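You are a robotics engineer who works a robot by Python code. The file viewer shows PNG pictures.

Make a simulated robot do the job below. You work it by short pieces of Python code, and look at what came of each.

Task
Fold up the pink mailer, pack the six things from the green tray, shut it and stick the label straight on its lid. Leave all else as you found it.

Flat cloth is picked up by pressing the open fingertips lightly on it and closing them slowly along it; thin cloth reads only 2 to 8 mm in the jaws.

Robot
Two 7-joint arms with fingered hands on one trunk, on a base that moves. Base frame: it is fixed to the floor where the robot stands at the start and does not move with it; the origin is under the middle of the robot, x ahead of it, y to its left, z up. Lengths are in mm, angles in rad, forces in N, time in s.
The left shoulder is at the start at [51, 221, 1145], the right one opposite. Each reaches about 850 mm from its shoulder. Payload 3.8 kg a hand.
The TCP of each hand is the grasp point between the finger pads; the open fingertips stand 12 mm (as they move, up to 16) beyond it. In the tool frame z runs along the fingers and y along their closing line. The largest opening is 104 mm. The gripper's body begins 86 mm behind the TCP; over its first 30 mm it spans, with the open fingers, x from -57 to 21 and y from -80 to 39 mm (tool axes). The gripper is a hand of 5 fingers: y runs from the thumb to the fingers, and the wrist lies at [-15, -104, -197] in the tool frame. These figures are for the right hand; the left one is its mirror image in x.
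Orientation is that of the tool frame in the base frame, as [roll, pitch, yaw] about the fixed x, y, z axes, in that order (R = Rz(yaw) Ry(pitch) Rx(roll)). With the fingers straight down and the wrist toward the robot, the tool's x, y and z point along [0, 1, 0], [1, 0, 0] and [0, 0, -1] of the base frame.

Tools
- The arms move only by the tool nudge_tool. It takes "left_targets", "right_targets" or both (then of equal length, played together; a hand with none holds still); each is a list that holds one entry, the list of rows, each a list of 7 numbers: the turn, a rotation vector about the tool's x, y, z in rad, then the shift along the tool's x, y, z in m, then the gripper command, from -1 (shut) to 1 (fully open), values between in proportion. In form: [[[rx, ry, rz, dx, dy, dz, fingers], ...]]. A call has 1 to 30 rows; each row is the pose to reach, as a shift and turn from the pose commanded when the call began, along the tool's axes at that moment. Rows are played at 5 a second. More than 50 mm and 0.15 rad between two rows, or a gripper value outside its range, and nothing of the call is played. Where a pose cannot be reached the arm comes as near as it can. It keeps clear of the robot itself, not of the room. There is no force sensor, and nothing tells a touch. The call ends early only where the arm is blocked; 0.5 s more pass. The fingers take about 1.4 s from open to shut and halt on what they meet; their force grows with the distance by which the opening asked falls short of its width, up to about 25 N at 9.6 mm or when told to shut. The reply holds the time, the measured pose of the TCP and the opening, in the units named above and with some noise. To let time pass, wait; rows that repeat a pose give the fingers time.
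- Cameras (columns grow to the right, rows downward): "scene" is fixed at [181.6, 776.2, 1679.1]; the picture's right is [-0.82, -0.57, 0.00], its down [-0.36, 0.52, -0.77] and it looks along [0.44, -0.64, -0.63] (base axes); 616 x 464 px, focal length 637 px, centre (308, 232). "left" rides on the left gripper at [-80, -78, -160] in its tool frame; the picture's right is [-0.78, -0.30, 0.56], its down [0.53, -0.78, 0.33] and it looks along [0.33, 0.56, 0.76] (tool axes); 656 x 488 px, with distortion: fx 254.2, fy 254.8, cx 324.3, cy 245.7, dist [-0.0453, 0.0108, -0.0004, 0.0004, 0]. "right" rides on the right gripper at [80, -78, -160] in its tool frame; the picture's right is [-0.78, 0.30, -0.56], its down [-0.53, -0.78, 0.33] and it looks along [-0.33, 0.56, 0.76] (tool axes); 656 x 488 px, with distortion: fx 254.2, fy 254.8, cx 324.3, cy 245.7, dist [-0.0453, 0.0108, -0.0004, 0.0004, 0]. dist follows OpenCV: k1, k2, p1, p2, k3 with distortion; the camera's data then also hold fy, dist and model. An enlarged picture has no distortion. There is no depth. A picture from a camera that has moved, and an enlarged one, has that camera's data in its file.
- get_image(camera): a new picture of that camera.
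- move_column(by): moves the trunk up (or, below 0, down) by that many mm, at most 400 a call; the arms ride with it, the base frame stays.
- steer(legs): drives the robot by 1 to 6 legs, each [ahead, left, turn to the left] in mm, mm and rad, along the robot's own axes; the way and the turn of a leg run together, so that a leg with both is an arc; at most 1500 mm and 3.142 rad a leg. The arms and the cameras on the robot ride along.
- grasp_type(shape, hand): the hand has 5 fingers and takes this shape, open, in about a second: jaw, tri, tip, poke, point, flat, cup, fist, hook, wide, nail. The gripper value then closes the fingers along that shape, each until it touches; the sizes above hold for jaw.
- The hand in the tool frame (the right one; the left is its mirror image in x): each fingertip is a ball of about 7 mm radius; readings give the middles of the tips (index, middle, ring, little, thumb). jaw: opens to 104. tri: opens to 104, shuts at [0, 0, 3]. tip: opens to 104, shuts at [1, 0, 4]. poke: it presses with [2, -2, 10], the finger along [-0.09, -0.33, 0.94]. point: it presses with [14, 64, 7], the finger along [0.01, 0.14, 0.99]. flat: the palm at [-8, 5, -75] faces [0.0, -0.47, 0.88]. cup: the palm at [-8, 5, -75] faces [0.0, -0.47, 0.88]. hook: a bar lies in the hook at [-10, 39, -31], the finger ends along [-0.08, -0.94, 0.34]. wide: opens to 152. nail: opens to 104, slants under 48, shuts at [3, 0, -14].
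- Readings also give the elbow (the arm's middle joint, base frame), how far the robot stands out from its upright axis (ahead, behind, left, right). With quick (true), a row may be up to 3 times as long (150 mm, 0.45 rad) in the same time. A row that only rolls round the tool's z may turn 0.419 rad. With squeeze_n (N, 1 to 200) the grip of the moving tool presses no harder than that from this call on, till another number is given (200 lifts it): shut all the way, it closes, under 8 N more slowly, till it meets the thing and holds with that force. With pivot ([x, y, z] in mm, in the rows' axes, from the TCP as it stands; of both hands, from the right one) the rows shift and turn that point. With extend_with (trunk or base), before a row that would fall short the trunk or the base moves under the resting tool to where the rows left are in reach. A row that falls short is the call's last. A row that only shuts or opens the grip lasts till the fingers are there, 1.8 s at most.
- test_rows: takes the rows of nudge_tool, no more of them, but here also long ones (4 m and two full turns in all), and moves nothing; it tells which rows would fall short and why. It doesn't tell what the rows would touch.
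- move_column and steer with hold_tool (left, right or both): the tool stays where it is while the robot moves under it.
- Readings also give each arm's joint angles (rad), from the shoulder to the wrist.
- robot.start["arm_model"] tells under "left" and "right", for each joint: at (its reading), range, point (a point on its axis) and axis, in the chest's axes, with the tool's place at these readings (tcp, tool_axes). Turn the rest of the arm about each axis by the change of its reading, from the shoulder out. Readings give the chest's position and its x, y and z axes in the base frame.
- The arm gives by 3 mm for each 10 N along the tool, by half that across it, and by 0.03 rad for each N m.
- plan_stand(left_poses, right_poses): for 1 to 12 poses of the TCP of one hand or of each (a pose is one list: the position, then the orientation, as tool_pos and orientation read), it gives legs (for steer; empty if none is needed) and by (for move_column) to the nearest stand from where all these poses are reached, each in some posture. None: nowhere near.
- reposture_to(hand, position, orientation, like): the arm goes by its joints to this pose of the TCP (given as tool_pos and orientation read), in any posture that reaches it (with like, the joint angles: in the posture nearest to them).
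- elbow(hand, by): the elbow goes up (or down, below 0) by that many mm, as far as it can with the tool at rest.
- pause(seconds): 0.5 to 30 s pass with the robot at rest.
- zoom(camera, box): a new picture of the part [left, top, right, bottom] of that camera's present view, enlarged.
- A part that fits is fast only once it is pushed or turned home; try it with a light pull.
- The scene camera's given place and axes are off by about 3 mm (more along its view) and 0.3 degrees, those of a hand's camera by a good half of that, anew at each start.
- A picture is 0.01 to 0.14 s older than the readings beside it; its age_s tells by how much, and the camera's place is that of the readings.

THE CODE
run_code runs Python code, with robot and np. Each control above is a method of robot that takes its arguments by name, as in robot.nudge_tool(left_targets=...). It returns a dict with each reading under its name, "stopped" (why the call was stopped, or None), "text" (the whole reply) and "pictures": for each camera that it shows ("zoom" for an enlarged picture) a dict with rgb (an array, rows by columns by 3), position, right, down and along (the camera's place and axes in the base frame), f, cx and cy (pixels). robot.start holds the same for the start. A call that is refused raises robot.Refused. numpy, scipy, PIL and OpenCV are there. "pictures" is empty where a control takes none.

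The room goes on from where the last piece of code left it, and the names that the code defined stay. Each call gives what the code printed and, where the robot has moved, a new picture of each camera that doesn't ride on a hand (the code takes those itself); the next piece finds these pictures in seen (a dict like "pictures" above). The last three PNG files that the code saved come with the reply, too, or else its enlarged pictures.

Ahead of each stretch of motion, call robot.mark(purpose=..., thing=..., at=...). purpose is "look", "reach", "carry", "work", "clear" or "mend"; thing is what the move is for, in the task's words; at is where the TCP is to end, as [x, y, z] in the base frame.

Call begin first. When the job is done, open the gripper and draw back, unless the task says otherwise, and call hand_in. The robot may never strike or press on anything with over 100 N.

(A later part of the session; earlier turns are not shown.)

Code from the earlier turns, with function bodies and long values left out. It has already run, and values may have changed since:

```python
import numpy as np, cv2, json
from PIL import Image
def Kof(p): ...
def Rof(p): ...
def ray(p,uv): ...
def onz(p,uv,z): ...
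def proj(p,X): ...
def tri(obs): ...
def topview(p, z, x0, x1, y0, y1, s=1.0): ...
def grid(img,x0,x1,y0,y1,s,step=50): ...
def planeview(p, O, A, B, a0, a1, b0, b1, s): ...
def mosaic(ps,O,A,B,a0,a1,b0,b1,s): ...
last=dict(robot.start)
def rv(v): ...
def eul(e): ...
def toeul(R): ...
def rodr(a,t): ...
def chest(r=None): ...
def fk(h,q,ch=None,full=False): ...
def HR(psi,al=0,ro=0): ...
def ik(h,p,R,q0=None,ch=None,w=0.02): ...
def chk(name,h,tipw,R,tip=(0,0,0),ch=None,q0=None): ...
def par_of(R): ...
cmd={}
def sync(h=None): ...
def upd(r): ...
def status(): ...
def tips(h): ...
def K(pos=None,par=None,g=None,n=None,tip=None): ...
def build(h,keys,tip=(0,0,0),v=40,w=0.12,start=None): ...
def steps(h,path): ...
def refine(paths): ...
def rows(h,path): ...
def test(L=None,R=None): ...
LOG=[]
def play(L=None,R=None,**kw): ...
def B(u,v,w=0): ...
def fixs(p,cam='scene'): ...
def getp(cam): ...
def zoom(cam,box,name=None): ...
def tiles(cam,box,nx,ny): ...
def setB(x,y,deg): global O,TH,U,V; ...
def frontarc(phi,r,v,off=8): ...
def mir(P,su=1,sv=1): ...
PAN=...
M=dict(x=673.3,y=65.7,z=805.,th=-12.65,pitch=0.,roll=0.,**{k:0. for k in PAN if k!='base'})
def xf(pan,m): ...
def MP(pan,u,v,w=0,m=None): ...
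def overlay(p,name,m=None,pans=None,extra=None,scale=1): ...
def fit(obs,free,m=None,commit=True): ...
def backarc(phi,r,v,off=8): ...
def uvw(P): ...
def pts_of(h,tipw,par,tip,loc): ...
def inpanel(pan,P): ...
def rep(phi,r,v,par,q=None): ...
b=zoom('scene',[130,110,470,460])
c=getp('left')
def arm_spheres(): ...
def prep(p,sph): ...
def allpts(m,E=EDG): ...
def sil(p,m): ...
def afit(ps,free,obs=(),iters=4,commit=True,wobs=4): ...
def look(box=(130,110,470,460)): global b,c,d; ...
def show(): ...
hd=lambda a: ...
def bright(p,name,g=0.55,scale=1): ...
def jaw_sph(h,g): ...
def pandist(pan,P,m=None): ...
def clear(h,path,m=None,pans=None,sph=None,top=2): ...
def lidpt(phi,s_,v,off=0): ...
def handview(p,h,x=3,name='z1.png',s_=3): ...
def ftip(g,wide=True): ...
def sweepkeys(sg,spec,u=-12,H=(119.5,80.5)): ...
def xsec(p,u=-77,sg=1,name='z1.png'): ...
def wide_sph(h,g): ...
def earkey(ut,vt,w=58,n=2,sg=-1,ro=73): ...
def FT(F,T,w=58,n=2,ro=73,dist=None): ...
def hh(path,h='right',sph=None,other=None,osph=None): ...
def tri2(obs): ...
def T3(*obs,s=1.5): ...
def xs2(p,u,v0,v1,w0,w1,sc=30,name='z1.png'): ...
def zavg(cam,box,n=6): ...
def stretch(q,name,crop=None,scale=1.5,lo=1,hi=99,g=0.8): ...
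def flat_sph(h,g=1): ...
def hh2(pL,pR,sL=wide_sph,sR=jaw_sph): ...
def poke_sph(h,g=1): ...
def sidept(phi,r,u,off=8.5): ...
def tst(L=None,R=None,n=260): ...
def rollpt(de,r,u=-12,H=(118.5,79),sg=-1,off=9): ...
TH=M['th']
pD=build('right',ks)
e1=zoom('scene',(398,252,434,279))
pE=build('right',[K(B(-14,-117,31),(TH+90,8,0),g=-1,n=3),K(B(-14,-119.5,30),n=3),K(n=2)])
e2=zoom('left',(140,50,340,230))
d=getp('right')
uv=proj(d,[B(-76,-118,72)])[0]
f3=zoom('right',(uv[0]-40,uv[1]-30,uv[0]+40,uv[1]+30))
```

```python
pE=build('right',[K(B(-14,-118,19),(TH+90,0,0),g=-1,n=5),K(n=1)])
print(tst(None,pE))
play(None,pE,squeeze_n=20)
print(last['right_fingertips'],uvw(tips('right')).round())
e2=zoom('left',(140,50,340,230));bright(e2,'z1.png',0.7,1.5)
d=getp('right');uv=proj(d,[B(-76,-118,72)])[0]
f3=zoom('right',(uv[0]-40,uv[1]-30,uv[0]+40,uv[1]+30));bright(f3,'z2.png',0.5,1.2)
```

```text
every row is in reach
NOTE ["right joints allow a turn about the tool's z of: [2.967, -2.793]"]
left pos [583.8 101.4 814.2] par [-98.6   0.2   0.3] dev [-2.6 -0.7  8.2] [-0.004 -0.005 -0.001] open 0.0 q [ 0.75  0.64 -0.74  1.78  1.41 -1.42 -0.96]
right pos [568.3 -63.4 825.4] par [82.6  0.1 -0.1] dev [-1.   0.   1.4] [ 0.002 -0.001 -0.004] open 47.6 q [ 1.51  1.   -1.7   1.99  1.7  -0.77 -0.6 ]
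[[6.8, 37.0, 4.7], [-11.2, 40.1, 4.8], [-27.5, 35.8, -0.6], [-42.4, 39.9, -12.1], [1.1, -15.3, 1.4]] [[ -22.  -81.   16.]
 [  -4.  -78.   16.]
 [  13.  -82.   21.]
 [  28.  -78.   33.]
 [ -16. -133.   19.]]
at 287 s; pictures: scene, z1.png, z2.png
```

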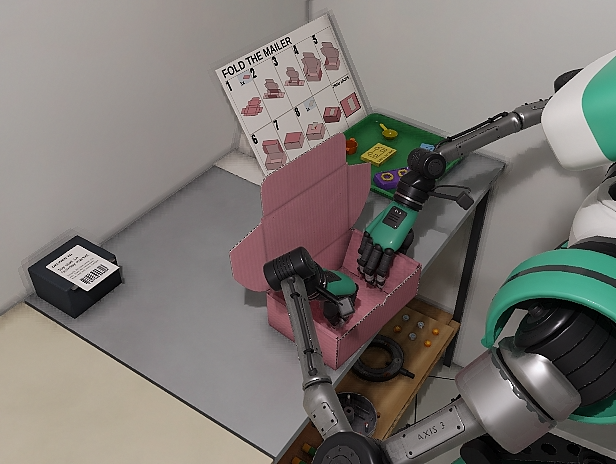

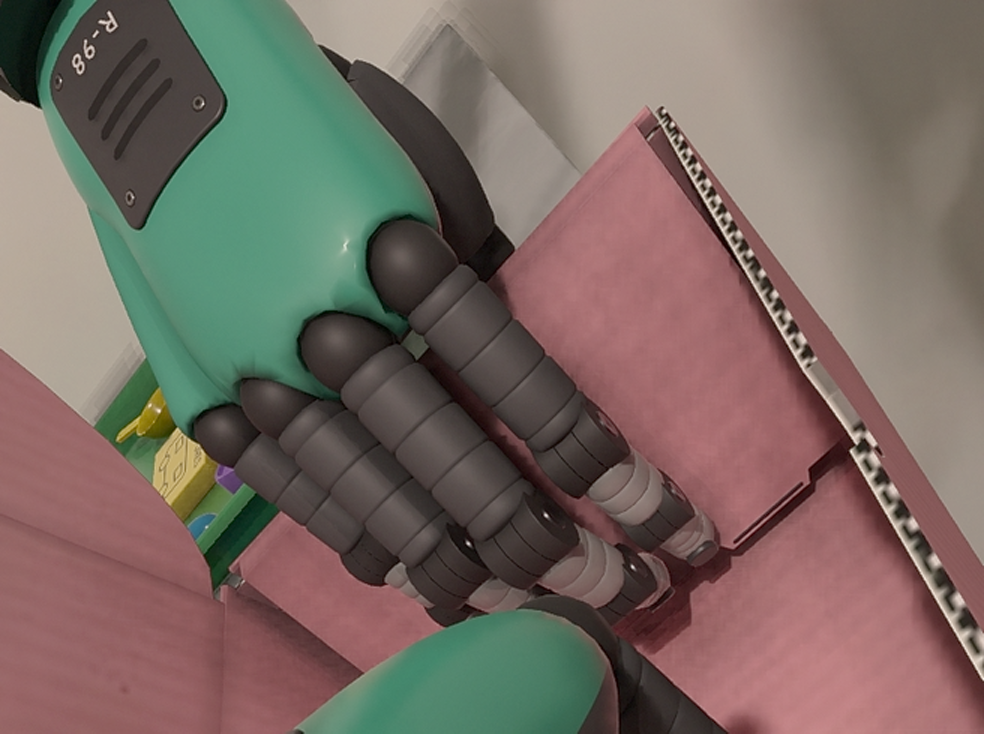

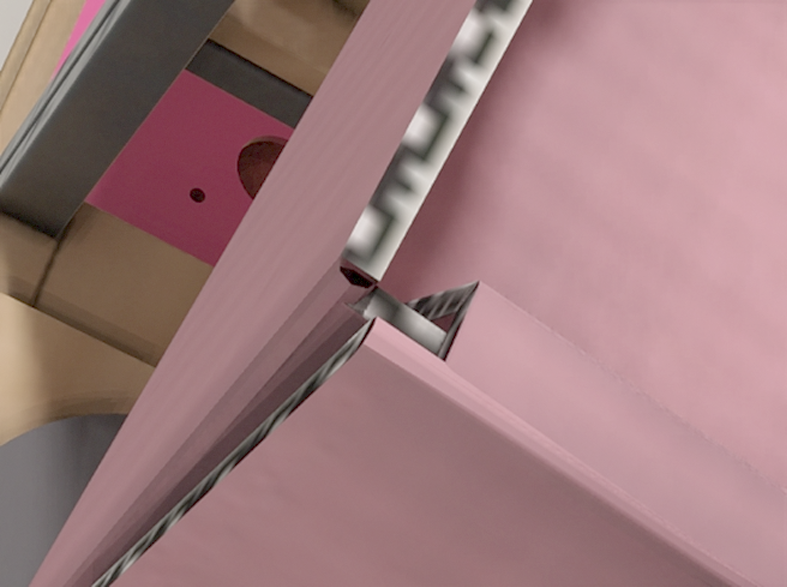

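```python
S_t,nm_t=jaw_sph('right',-0.72);print([(n,S_t[i].round().tolist()) for i,n in enumerate(nm_t) if n.startswith('th') or n.startswith('palm')])
TIPI=np.array([0,37.5,4.7])
th_=np.array([S_t[i] for i,n in enumerate(nm_t) if n.startswith('th')])
thd=np.vstack([np.linspace(th_[i],th_[i+1],8) for i in range(4)]+[[S_t[nm_t.index('palm1')]]])
for be in (0,10,17,24,30,35,40,45):
    R_=HR(TH+90,-be,0)
    for vf in np.arange(-125,-70,0.5):
        P=uvw(B(-14,vf,16)+(thd[:,:3]-TIPI)@R_.T)
        dv=np.where(P[:,1]<-124.5,-124.5-P[:,1],np.maximum(P[:,1]+115,0));dw=np.maximum(P[:,2]-78,0);dd=np.hypot(dv,dw)-thd[:,3]
        if dd.min()<0: print(be,vf,dd.argmin(),P[dd.argmin()].round(),'thumb tip',P[0].round());break
e3=zoom('right',(250,230,400,380));bright(e3,'z1.png',0.5,1.5)
```

```text
[('thtip', [0.0, -15.0, 3.0, 8.0]), ('thdist', [2.0, -22.0, -16.0, 10.0]), ('thmid', [3.0, -30.0, -35.0, 12.0]), ('thprox', [4.0, -36.0, -62.0, 15.0]), ('thbase', [5.0, -42.0, -88.0, 18.0]), ('palm1', [-5.0, -10.0, -95.0, 27.0]), ('palm2', [-33.0, -10.0, -95.0, 25.0])]
0 -79.5 0 [ -14. -132.   18.] thumb tip [ -14. -132.   18.]
10 -80.5 0 [ -14. -132.   27.] thumb tip [ -14. -132.   27.]
17 -84.5 18 [ -17. -137.   81.] thumb tip [ -14. -134.   33.]
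24 -91.0 17 [ -17. -135.   83.] thumb tip [ -14. -138.   39.]
30 -96.5 14 [ -17. -135.   81.] thumb tip [ -14. -141.   44.]
35 -101.5 13 [ -17. -135.   81.] thumb tip [ -14. -144.   48.]
40 -106.0 13 [ -17. -134.   84.] thumb tip [ -14. -145.   51.]
45 -110.5 12 [ -16. -133.   84.] thumb tip [ -14. -147.   55.]
at 287 s; pictures: z1.png
```

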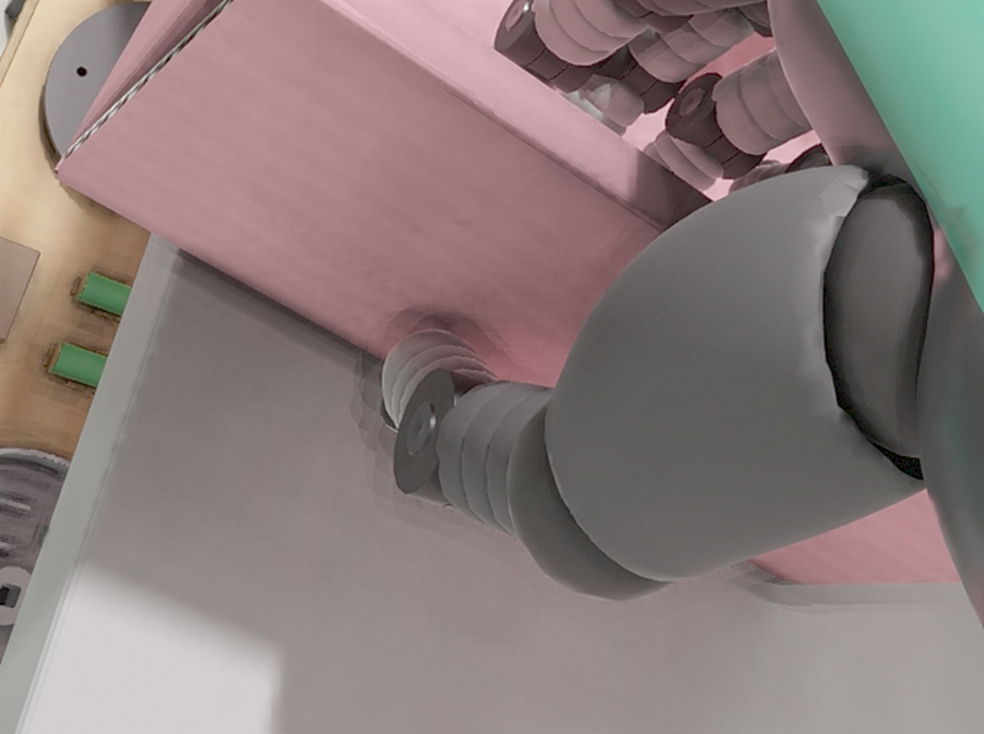

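```python
Rr=eul(last['right_orientation']);pr=np.array(last['right_tool_pos'])
def drawS(p,P,r,name,scale=1.5,g=0.5):
    im=cv2.resize(bright(p,None,g)['rgb'],None,fx=scale,fy=scale,interpolation=cv2.INTER_CUBIC)
    uv=(proj(p,P)+.5)*scale-.5;dist=(P-p['position'])@np.array(p['along'])
    for (x,y),rr,dd in zip(uv,r,dist): cv2.circle(im,(int(x),int(y)),int(rr*p['f']*scale/dd),(0,255,0),1)
    if name: Image.fromarray(im).save(name)
    return im
drawS(e3,pr+th_[:,:3]@Rr.T,th_[:,3],'z1.png')
def onplane_tool(p,px,x):
    o=(np.array(p['position'])-pr)@Rr;dv=ray(p,(np.array(px)+.5)/1.5-.5);dv=np.array(dv[1] if isinstance(dv,tuple) else dv)@Rr
    return (o+dv*(x-o[0])/dv[0]).round(1)
for nm,px,x in [('tip',(430,372),1),('IP disc',(422,428),11),('MCP',(600,510),5),('meta mid',(720,400),6),('CMC',(875,330),8)]: print(nm,onplane_tool(e3,px,x))
```

```text
tip [  1.  -12.2   2. ]
IP disc [ 11.  -28.9 -21.5]
MCP [  5.  -39.2 -54.7]
meta mid [  6.  -29.6 -70.9]
CMC [  8.  -26.9 -91.2]
at 287 s; pictures: z1.png
```

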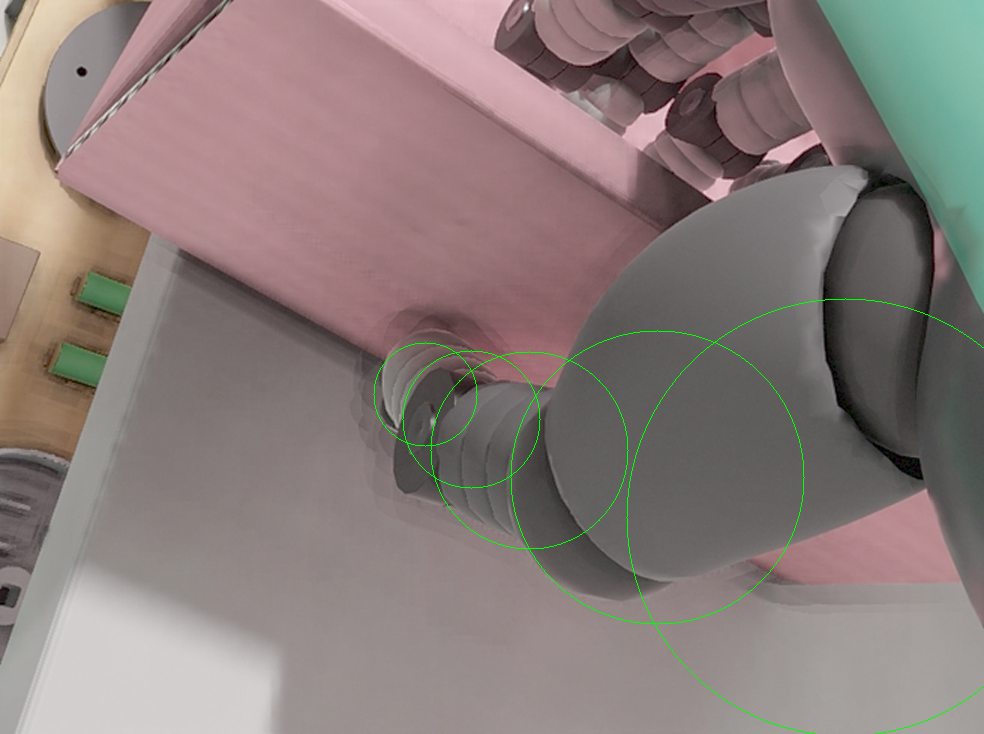

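```python
th_=np.array([[1,-15.3,1.4,7.5],[3,-29.5,-20,9],[5,-39,-52,10],[6,-32,-71,15],[8,-27,-91,16]])
thd=np.vstack([np.linspace(th_[i],th_[i+1],10) for i in range(4)]+[[[-5,-10,-95,27]]])
VF={}
for be in (0,10,18,25,32,38,44,50,55):
    R_=HR(TH+90,-be,0)
    for vf in np.arange(-125,-70,0.5):
        P=uvw(B(-14,vf,17)+(thd[:,:3]-TIPI)@R_.T)
        dv=np.where(P[:,1]<-124.5,-124.5-P[:,1],np.maximum(P[:,1]+115,0));dw=np.maximum(P[:,2]-78,0);dd=np.hypot(dv,dw)-thd[:,3]
        if dd.min()<0: print(be,vf,dd.argmin(),P[dd.argmin()].round(),'thumb tip',P[0].round());VF[be]=vf;break
pU=build('right',[K(B(-14,VF[be]+.5,17),(TH+90,-be,0),n=n) for be,n in((10,2),(18,1),(25,1),(32,1),(38,1),(44,1),(50,2))],tip=TIPI)
print(tst(None,pU));fro=lambda h,g: jaw_sph(h,-0.4)
hh(pU,sph=fro);clear('right',pU[-3:],sph=fro,pans=['flR','lid','front','base'])
```

```text
0 -79.0 0 [ -15. -132.   20.] thumb tip [ -15. -132.   20.]
10 -80.5 0 [ -15. -132.   29.] thumb tip [ -15. -132.   29.]
18 -82.5 0 [ -15. -132.   36.] thumb tip [ -15. -132.   36.]
25 -85.5 0 [ -15. -132.   42.] thumb tip [ -15. -132.   42.]
32 -91.5 12 [ -17. -133.   81.] thumb tip [ -15. -135.   48.]
38 -96.5 11 [ -17. -133.   81.] thumb tip [ -15. -136.   52.]
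44 -101.5 9 [ -17. -133.   81.] thumb tip [ -15. -137.   56.]
50 -107.5 8 [ -17. -132.   81.] thumb tip [ -15. -139.   60.]
55 -112.0 7 [ -17. -132.   81.] thumb tip [ -15. -140.   62.]
every row is in reach
0 72 f3mid f3mid | 1 69 f3mid f3mid | 2 66 f3mid f3mid | 3 64 f3mid f3mid | 4 65 f3kn f3kn | 5 62 f3kn f3kn | 6 60 f3kn f3kn | 7 57 palm1 f1kn | 8 55 palm1 f1kn | 
0 [ -14. -125.   46.] [(20, 'base', 'f1tip'), (44, 'lid', 'f3kn')] low 825 f1tip
1 [ -14. -126.   48.] [(21, 'base', 'f1tip'), (43, 'lid', 'f3kn')] low 826 f1tip
2 [ -14. -128.   49.] [(21, 'base', 'f1tip'), (43, 'lid', 'f3kn')] low 826 f1tip
at 287 s; pictures: scene
```

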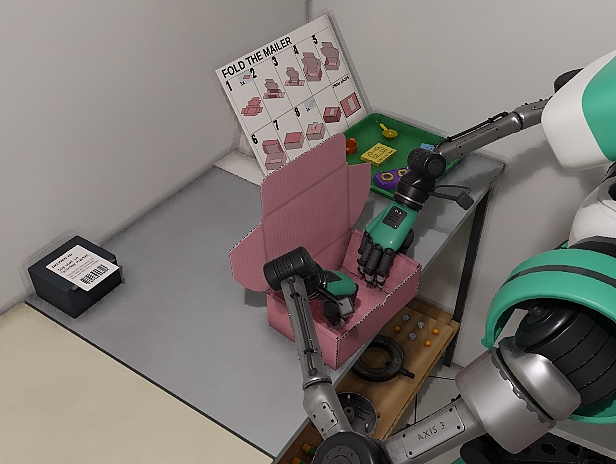

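```python
pU=build('right',[K(B(-14,VF[be]+.5,17),(TH+90,-be,0),n=n) for be,n in((10,2),(18,1),(25,1),(32,2),(38,2))],tip=TIPI)
c0=cmd['left'];pL=build('left',[K(c0['p']-[0,0,2],n=2),K(n=len(pU)-2)])
play(pL,pU)
print(last['right_fingertips'],uvw(tips('right')).round())
e2=zoom('left',(140,50,340,230));bright(e2,'z1.png',0.7,1.5)
d=getp('right');uv=proj(d,[B(-76,-118,72)])[0]
f3=zoom('right',(uv[0]-40,uv[1]-30,uv[0]+40,uv[1]+30));bright(f3,'z2.png',0.5,1.2)
e3=zoom('right',(250,200,400,380));bright(e3,'z3.png',0.5,1.5)
```

```text
NOTE ["left joints allow a turn about the tool's z of: [2.269, -2.793]", "right joints allow a turn about the tool's z of: [2.618, -2.094]"]
left pos [583.9 101.1 814. ] par [-98.6   0.3   0.3] dev [-2.5 -1.  10. ] [-0.006 -0.005 -0.001] open 0.0 q [ 0.75  0.64 -0.74  1.78  1.41 -1.42 -0.96]
right pos [566.8 -67.6 850.6] par [ 82.9 -37.2  -0.1] dev [-1.9  0.4  1.8] [ 0.014 -0.004  0.001] open 46.5 q [ 1.74  0.57 -1.82  1.83  1.53 -1.35 -0.18]
[[6.8, 37.0, 4.7], [-11.2, 40.1, 4.8], [-27.0, 35.3, 0.4], [-42.4, 39.9, -12.1], [1.2, -12.7, 0.2]] [[ -23.  -96.   19.]
 [  -5.  -93.   18.]
 [  11.  -95.   24.]
 [  26.  -83.   31.]
 [ -17. -133.   53.]]
at 290 s; pictures: scene, z1.png, z2.png, z3.png
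```

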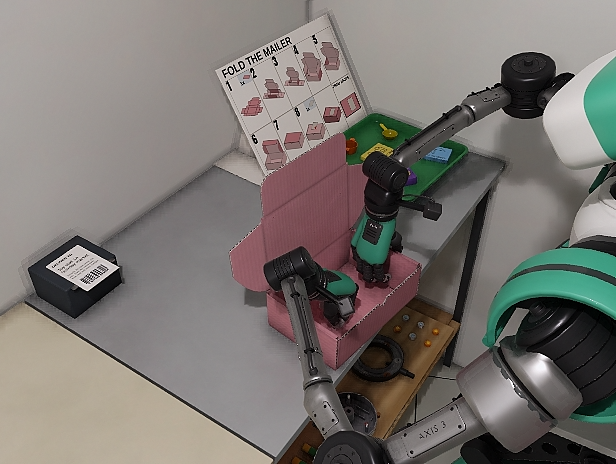

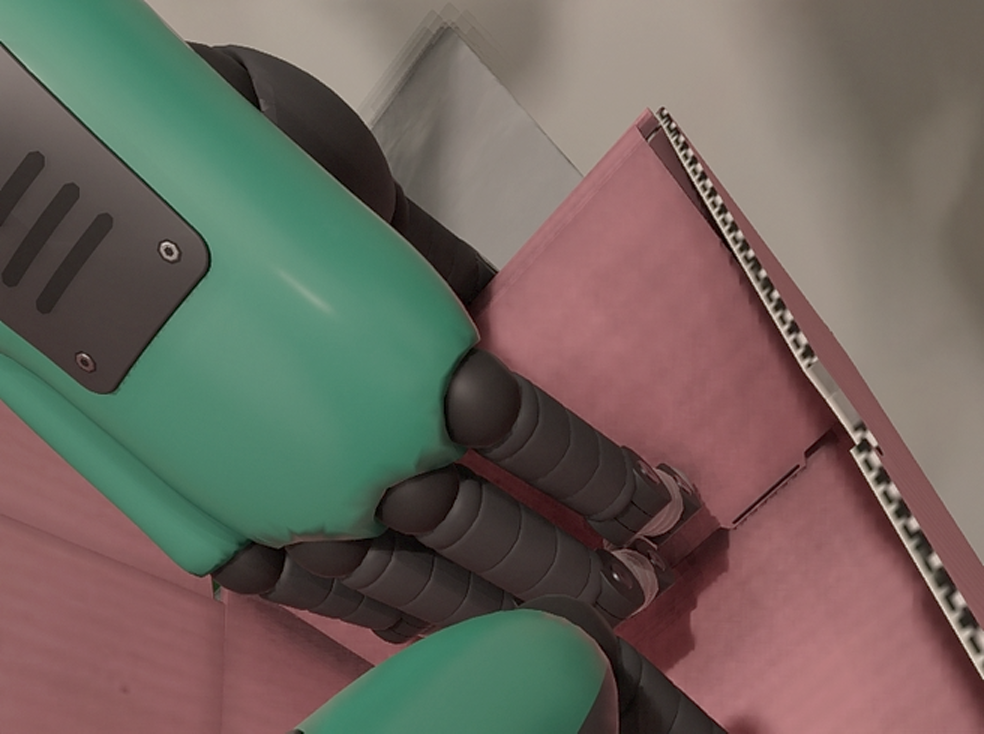

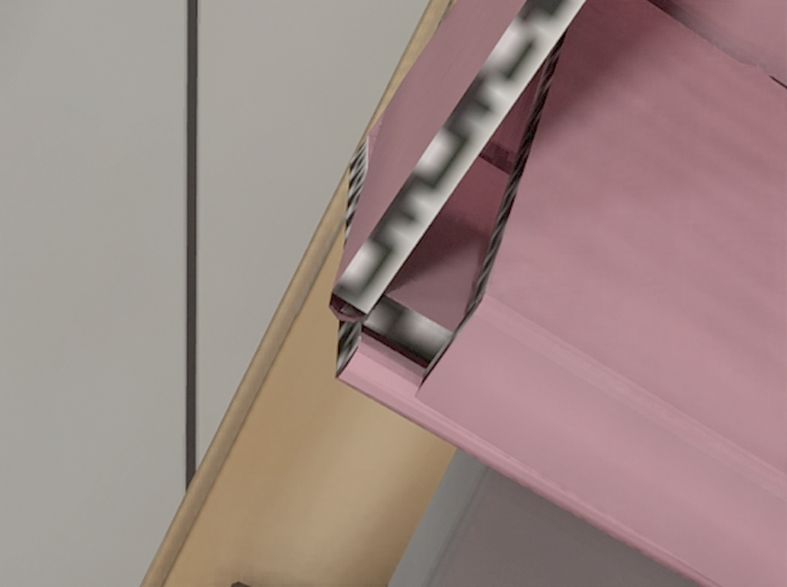

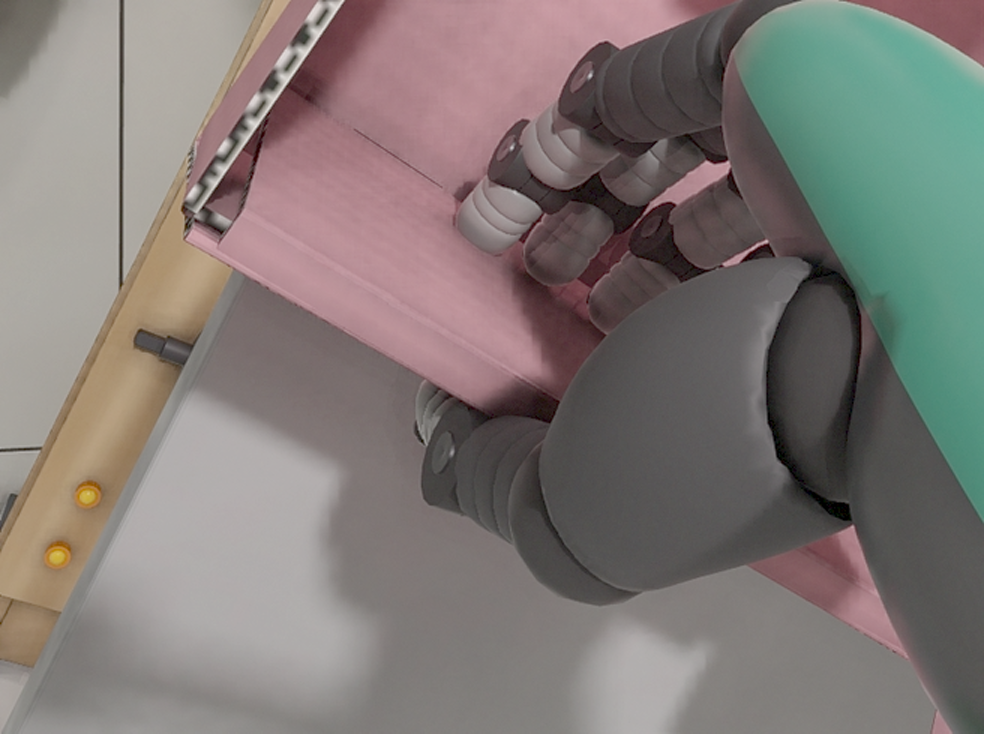

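```python
pU=build('right',[K(B(-14,-101.5,16),(TH+90,-44,0),n=2),K(B(-14,-108.5,15),(TH+90,-50,0),n=3),K(n=1)],tip=TIPI)
play(None,pU)
print(last['right_fingertips'],uvw(tips('right')).round())
e2=zoom('left',(230,120,340,210));bright(e2,'z1.png',0.6,1.5)
d=getp('right');uv=proj(d,[B(-76,-118,72)])[0]
f3=zoom('right',(uv[0]-40,uv[1]-30,uv[0]+40,uv[1]+30));bright(f3,'z2.png',0.5,1.2)
e3=zoom('right',(250,200,400,380));bright(e3,'z3.png',0.5,1.5)
```

```text
NOTE ["right joints allow a turn about the tool's z of: [2.443, -1.571]"]
left pos [583.9 101.2 814. ] par [-98.5   0.3   0.3] dev [-2.5 -0.9 10. ] [-0.006 -0.005  0.001] open 0.0 q [ 0.75  0.64 -0.74  1.78  1.41 -1.42 -0.96]
right pos [565.4 -72.9 852.9] par [ 83.  -47.9  -0.1] dev [-2.5  1.4  1.2] [ 0.037 -0.007  0.002] open 37.4 q [ 1.76  0.44 -1.86  1.75  1.53 -1.49 -0.14]
[[5.9, 29.9, 3.8], [-10.9, 33.6, 2.9], [-26.8, 29.2, -0.4], [-41.5, 35.7, -12.2], [1.5, -8.9, -0.4]] [[ -23. -111.   23.]
 [  -6. -107.   21.]
 [  10. -108.   27.]
 [  25.  -95.   30.]
 [ -18. -134.   55.]]
at 292 s; pictures: scene, z1.png, z2.png, z3.png
```

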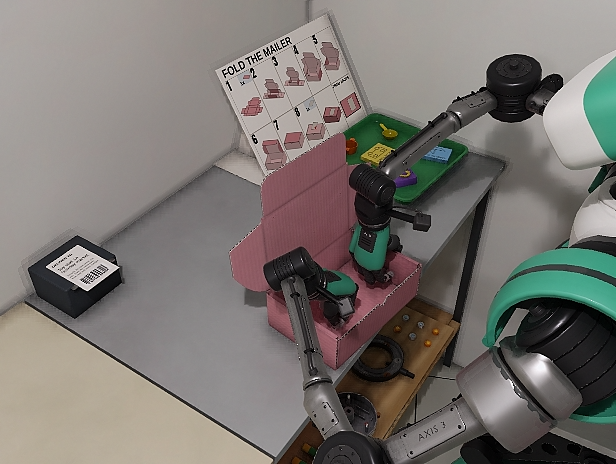

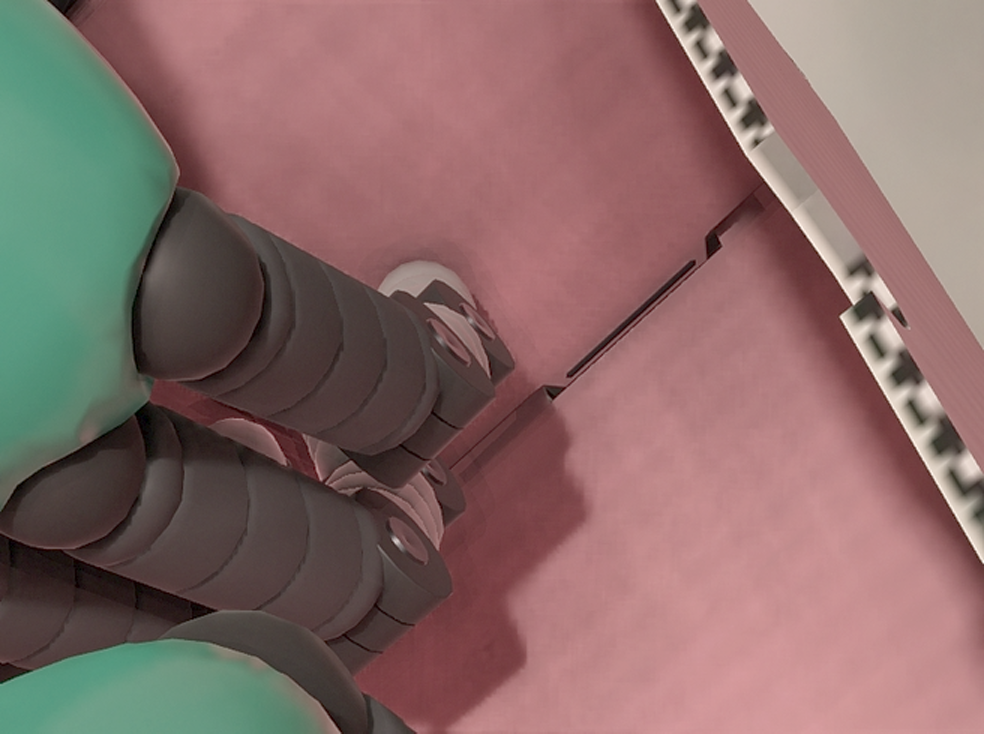

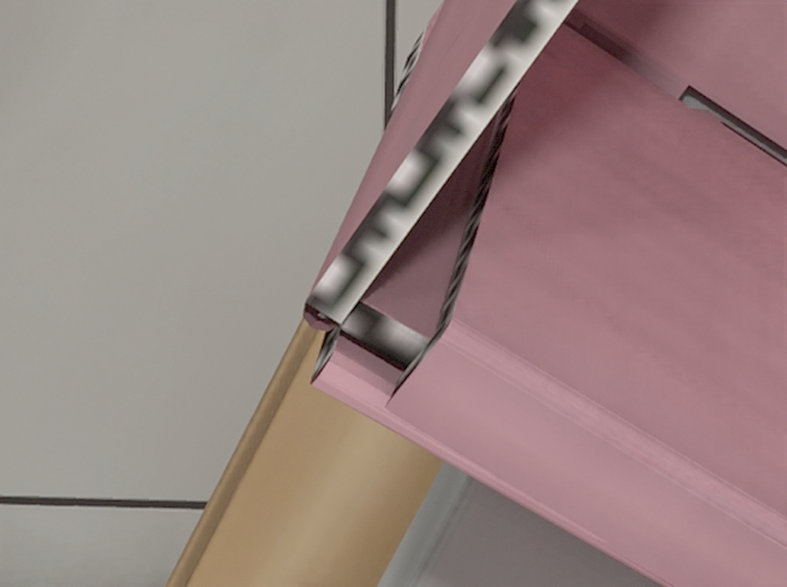

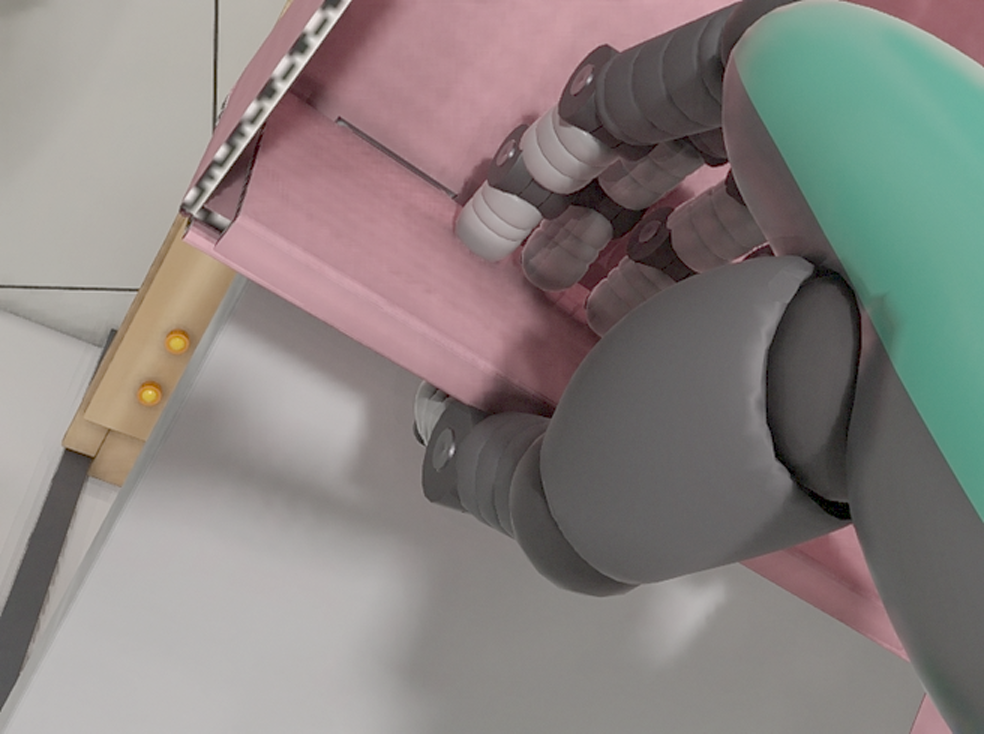

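```python
th_=np.array([[1.5,-9,0,7.5],[3,-25.5,-20.5,9],[5,-37,-52,10],[6,-31,-71,15],[8,-27,-91,16]])
thd=np.vstack([np.linspace(th_[i],th_[i+1],10) for i in range(4)]+[[[-5,-10,-95,27]]])
print('now',uvw(last['right_tool_pos']).round(1),'cmd',uvw(cmd['right']['p']).round(1))
KK=[]
for be,wf in ((48,23),(42,22),(35,20.5),(27,19),(18,17.5),(9,16),(0,15)):
    R_=HR(TH+90,-be,0);a=np.radians(be)
    for vt in np.arange(-145,-100,0.25):
        yf=(-109-vt+4*np.sin(a))/np.cos(a);wt=wf+yf*np.sin(a)+4*np.cos(a)
        P=uvw(B(-14,vt,wt)+thd[:,:3]@R_.T)
        dv=np.where(P[:,1]<-124.5,-124.5-P[:,1],np.maximum(P[:,1]+115,0));dw=np.maximum(P[:,2]-78,0);dd=np.hypot(dv,dw)-thd[:,3]
        if dd.min()<-0.5: print(be,'tcp',vt,round(wt,1),'yf',round(yf,1),dd.argmin(),P[0].round());KK.append((be,vt,wt));break
```

```text
now [ -16.6 -127.9   47.9] cmd [ -14.  -129.    46.7]
48 tcp -129.75 52.0 yf 35.5 7 [ -16. -136.   59.]
42 tcp -128.75 45.2 yf 30.2 11 [ -15. -135.   51.]
35 tcp -126.75 37.8 yf 24.5 13 [ -15. -134.   43.]
27 tcp -123.25 30.8 yf 18.0 0 [ -16. -131.   35.]
18 tcp -122.75 26.2 yf 15.8 0 [ -16. -131.   29.]
9 tcp -122.5 22.2 yf 14.3 0 [ -15. -131.   24.]
0 tcp -122.25 19.0 yf 13.2 0 [ -15. -131.   19.]
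at 292 s; pictures: none, as the robot has not moved
```

```python
pU=build('right',[K(B(-14,vt+0.7,wt-1.5),(TH+90,-be,0),n=2) for be,vt,wt in KK[1:]]+[K(n=1)])
print(tst(None,pU))
play(None,pU)
print(last['right_fingertips'],uvw(tips('right')).round())
e2=zoom('left',(230,120,340,210));bright(e2,'z1.png',0.6,1.5)
d=getp('right');uv=proj(d,[B(-76,-118,72)])[0]
f3=zoom('right',(uv[0]-40,uv[1]-30,uv[0]+40,uv[1]+30));bright(f3,'z2.png',0.5,1.2)
e1=zoom('scene',(398,252,434,279));xs2(e1,-76,-132,-104,64,90,sc=26,name='z3.png')
```

```text
every row is in reach
NOTE ["right joints allow a turn about the tool's z of: [2.967, -2.793]"]
left pos [583.9 101.  814. ] par [-98.5   0.1   0.5] dev [-2.5 -1.1 10. ] [-0.003 -0.008  0.001] open 0.0 q [ 0.75  0.64 -0.74  1.78  1.4  -1.42 -0.96]
right pos [565.  -71.9 827.6] par [82.6 -0.1  0. ] dev [-3.8 -5.   5.1] [-0.002  0.    -0.004] open 19.1 q [ 1.48  1.02 -1.67  1.99  1.7  -0.79 -0.62]
[[6.1, 17.3, 1.9], [-10.9, 20.7, 1.8], [-26.9, 19.3, 0.3], [-41.5, 35.7, -12.2], [0.1, -1.6, 0.7]] [[ -23. -110.   21.]
 [  -6. -106.   21.]
 [  10. -108.   22.]
 [  24.  -91.   35.]
 [ -17. -129.   22.]]
at 295 s; pictures: scene, z1.png, z2.png, z3.png
```

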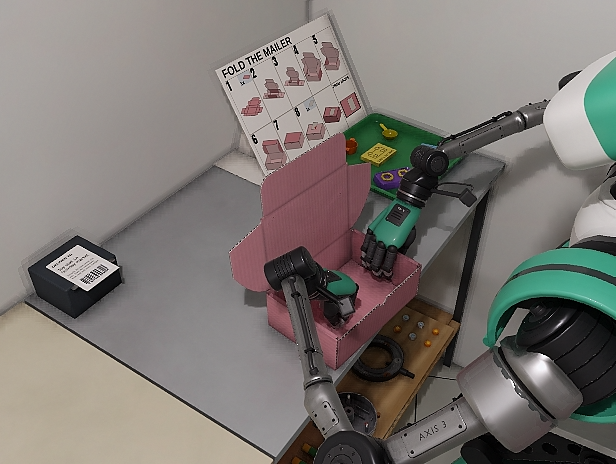

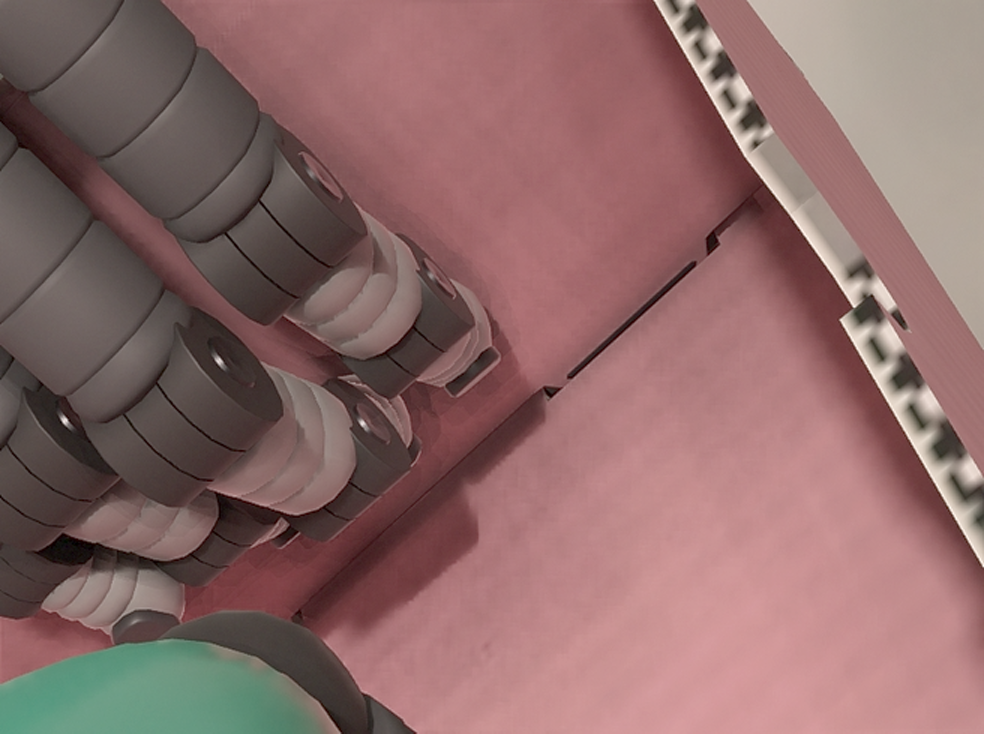

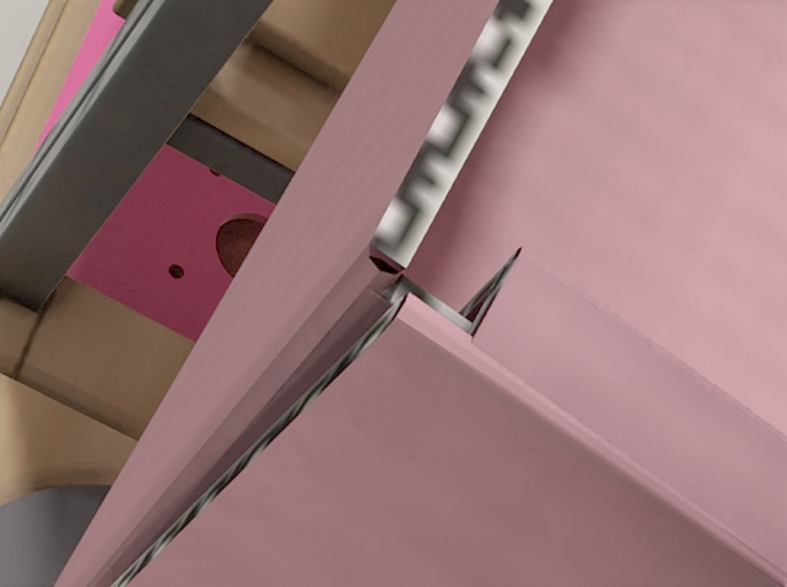

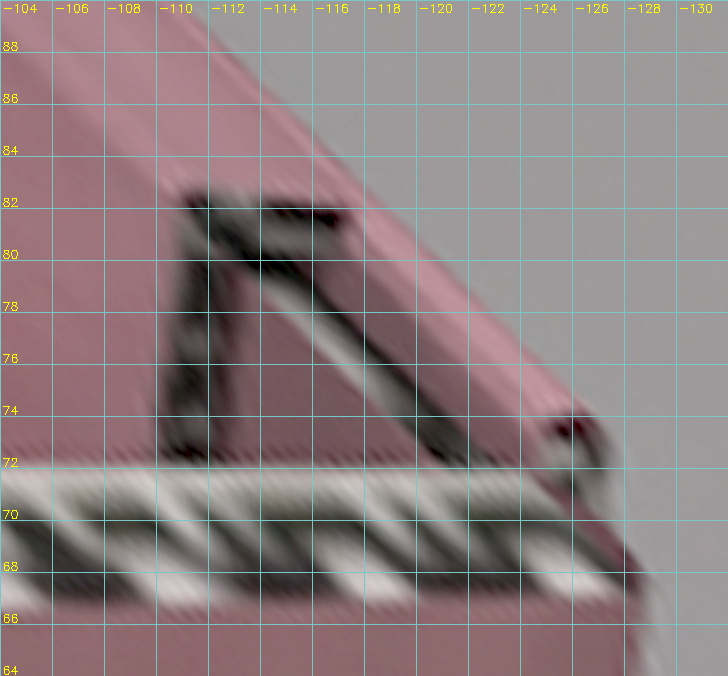

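```python
e2a=zavg('left',(262,135,322,180),4);stretch(e2a,'z3.png',hi=97)
pU=build('right',[K(B(-14,-121,20),g=-0.55,n=3),K(n=2)])
robot.mark(purpose='clear',thing='right wall of the pink mailer',at=list(map(float,pU[-1]['p'])))
play(None,pU,squeeze_n=200)
print(last['right_fingertips'],uvw(tips('right')).round())
e2=zavg('left',(262,135,322,180),4);stretch(e2,'z1.png',hi=97)
e1=zoom('scene',(398,252,434,279));xs2(e1,-76,-132,-104,64,90,sc=26,name='z2.png')
```

```text
NOTE ["right joints allow a turn about the tool's z of: [2.967, -2.793]"]
left pos [583.9 101.1 814. ] par [-98.5   0.3   0.3] dev [-2.5 -1.  10. ] [-0.005 -0.005 -0.   ] open 0.0 q [ 0.75  0.64 -0.74  1.78  1.41 -1.42 -0.96]
right pos [566.6 -66.6 827. ] par [82.9  0.1 -0.1] dev [-2.3 -0.2  2. ] [ 0.001 -0.001  0.   ] open 34.7 q [ 1.48  1.01 -1.67  1.99  1.7  -0.79 -0.61]
[[6.7, 24.1, 3.8], [-11.1, 24.6, 3.9], [-27.3, 24.3, -0.5], [-42.1, 27.7, -11.6], [0.1, -24.5, 3.6]] [[ -23.  -97.   18.]
 [  -5.  -97.   18.]
 [  11.  -97.   23.]
 [  26.  -94.   34.]
 [ -16. -146.   18.]]
at 297 s; pictures: scene, z3.png, z1.png, z2.png
```

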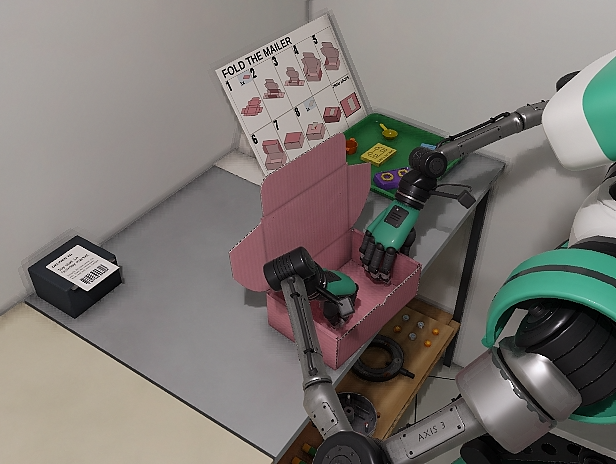

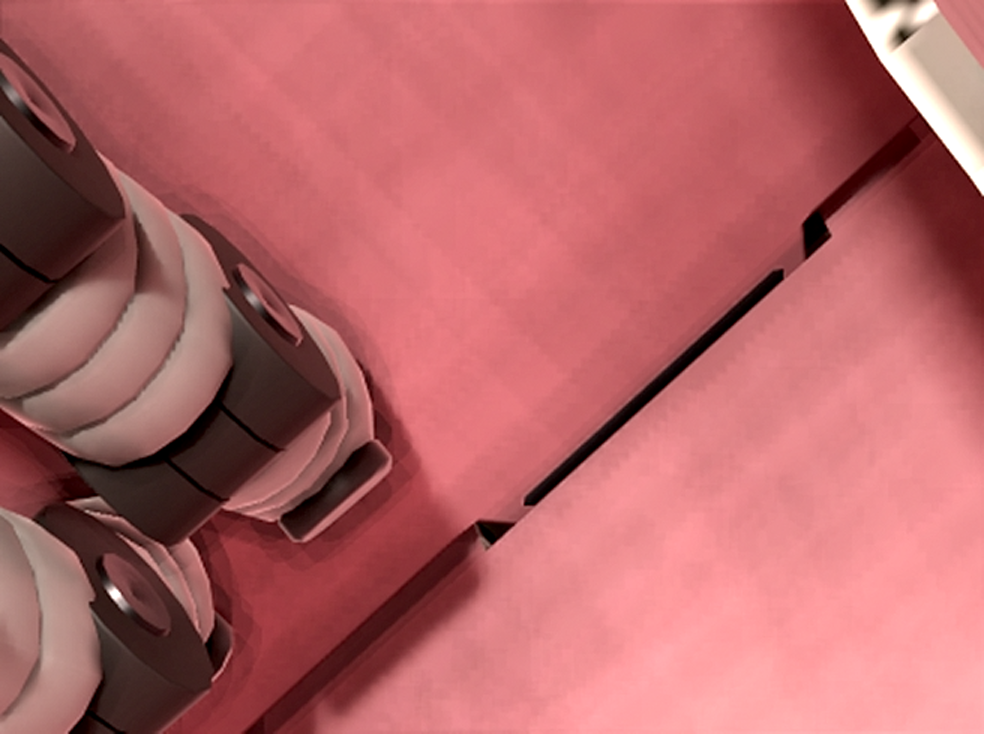

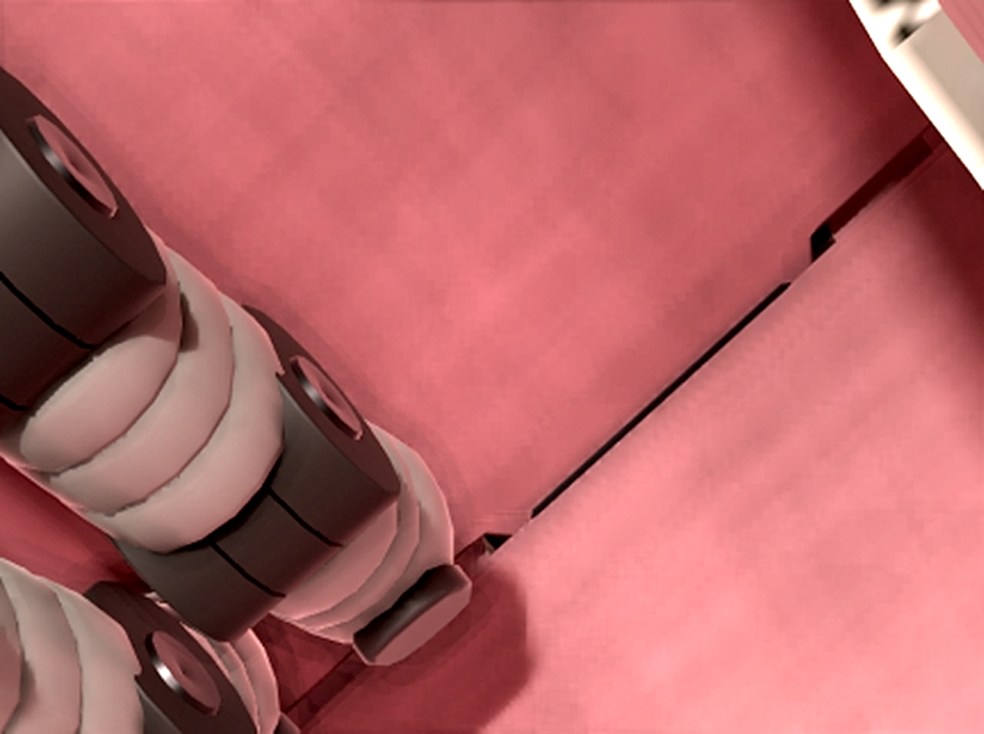

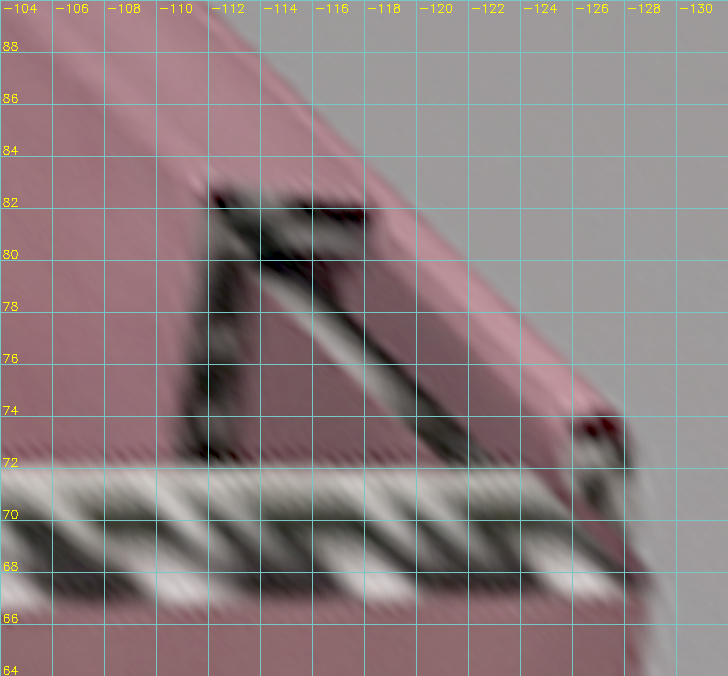

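```python
print([l for t in LOG for l in t.split('\n') if 'click' in l.lower()][:3])
M.update(oR=90,sR=84,iR=96,ebR=90,efR=90)
print(PAN['flR'],PAN['lid'],PAN['tuck'],PAN['front'])
pL=build('left',[K(B(-15,44,12),n=1),K(B(-18,48,70),n=2),K(B(-25,75,125),n=2),K((560,250,950),(-55,10,0),g=0.3,n=6)])
pR=build('right',[K(n=3),K(B(-14,-119.5,20),g=-1,n=4),K(n=len(pL)-7)])
print(uvw(cmd['left']['p']),tst(pL,pR))
clear('left',pL,sph=wide_sph,pans=['oL','sL','iL','front','lid','flL'],top=1)
tg=np.array([700,25,805.]);pS=build('right',[K(tg+[-14,-119.5,20.5],(90,0,0),n=7)],start=pR[-1]);print(tst(None,pR+pS))
```

```text
[]
('lid', (0, -112.5), (-1, 0), [(160, -112.5), (162, -125), (168, -137), (176, -147), (200, -167), (224, -180.5), (282, -180.5), (305, -112.5)]) ('back', (157, 0), (0, -1), [(157, -112.5), (311, -112.5), (311, 112.5), (157, 112.5)]) ('lid', (311, 0), (0, -1), [(311, -107.5), (364, -107.5), (378, -101.5), (384, -87), (384, 87), (378, 101.5), (364, 107.5), (311, 107.5)]) ('base', (-79, 0), (0, 1), [(-79, -120), (-156.5, -120), (-156.5, -10), (-146, 0), (-156.5, 10), (-156.5, 120), (-79, 120)])
[-17.598  48.331  -1.   ] every row is in reach
0 [-15.  44.  12.] [(19, 'iL', 'thbase')] low 806 f0tip
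1 [-16.  45.  38.] [(28, 'iL', 'thprox')] low 832 f0tip
2 [-18.  48.  70.] [(39, 'iL', 'thmid')] low 864 f0tip
3 [-21.  59. 103.] [(46, 'iL', 'thtip')] low 896 f0tip
4 [-25.  75. 125.] [(47, 'iL', 'thtip')] low 918 f0tip
5 [-30.  91. 131.] [(44, 'iL', 'thtip')] low 925 f1tip
6 [-35. 108. 136.] [(47, 'iL', 'thtip')] low 930 thtip
7 [-41. 127. 140.] [(52, 'iL', 'f1tip')] low 933 thtip
8 [-47. 147. 143.] [(56, 'iL', 'f1tip')] low 935 thtip
9 [-54. 169. 144.] [(62, 'iL', 'f0tip')] low 934 thtip
10 [-62. 192. 145.] [(70, 'oL', 'f0tip')] low 930 thtip
every row is in reach
at 297 s; pictures: scene
```

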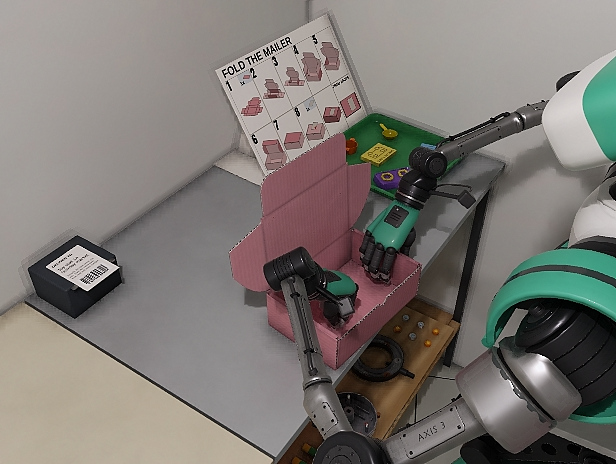

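```python
pL=build('left',[K(B(-15,44,12),n=1),K(B(-18,48,70),n=2),K(B(-25,75,125),n=2),K((560,320,935),(-40,10,0),g=0.3,n=7)])
pR=build('right',[K(n=4),K(B(-14,-119.5,20),g=-1,n=4),K(n=len(pL)-8)])
print(tst(pL,pR))
robot.mark(purpose='clear',thing='pink mailer (left hand out, right hand takes its wall)',at=list(map(float,pL[-1]['p'])))
play(pL,pR,squeeze_n=12)
print(last['right_fingertips'])
tg=np.array([700,25,805.]);pS=build('right',[K(tg+[-14,-119.5,20.5],(90,0,0),n=8)])
if abs(last['right_opening']-10)<6:
    robot.mark(purpose='carry',thing='pink mailer',at=list(map(float,pS[-1]['p'])))
    play(None,pS)
    M.update(x=700,y=25,th=0)
look((130,90,470,400));afit([b,c,d],['x','y','th','back','front']);show()
```

```text
every row is in reach
NOTE ["left joints allow a turn about the tool's z of: [3.142, -0.698]", "right joints allow a turn about the tool's z of: [2.967, -2.793]"]
left pos [556.4 319.5 935.6] par [-40.3  10.2   0.6] dev [-3.6 -0.5  0.6] [ 0.006 -0.009 -0.005] open 97.8 q [-0.31  0.99  0.6   2.29  1.48 -1.16 -0.36]
right pos [567.2 -65.2 826.6] par [82.9  0.1  0. ] dev [-1.9 -0.3  1.6] [ 0.002 -0.     0.   ] open 3.2 q [ 1.52  1.   -1.7   2.    1.71 -0.78 -0.61]
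[[4.8, 7.2, 4.2], [-11.9, 7.5, 3.2], [-28.4, 5.7, -0.3], [-41.7, 3.9, -12.0], [1.4, -11.8, 3.6]]
{'x': 610.1, 'y': 47.2, 'th': -13.2, 'back': 86.1, 'front': 152.7} pts [159, 189, 180] median 1.77
at 301 s; pictures: scene, z2.png, z3.png
```

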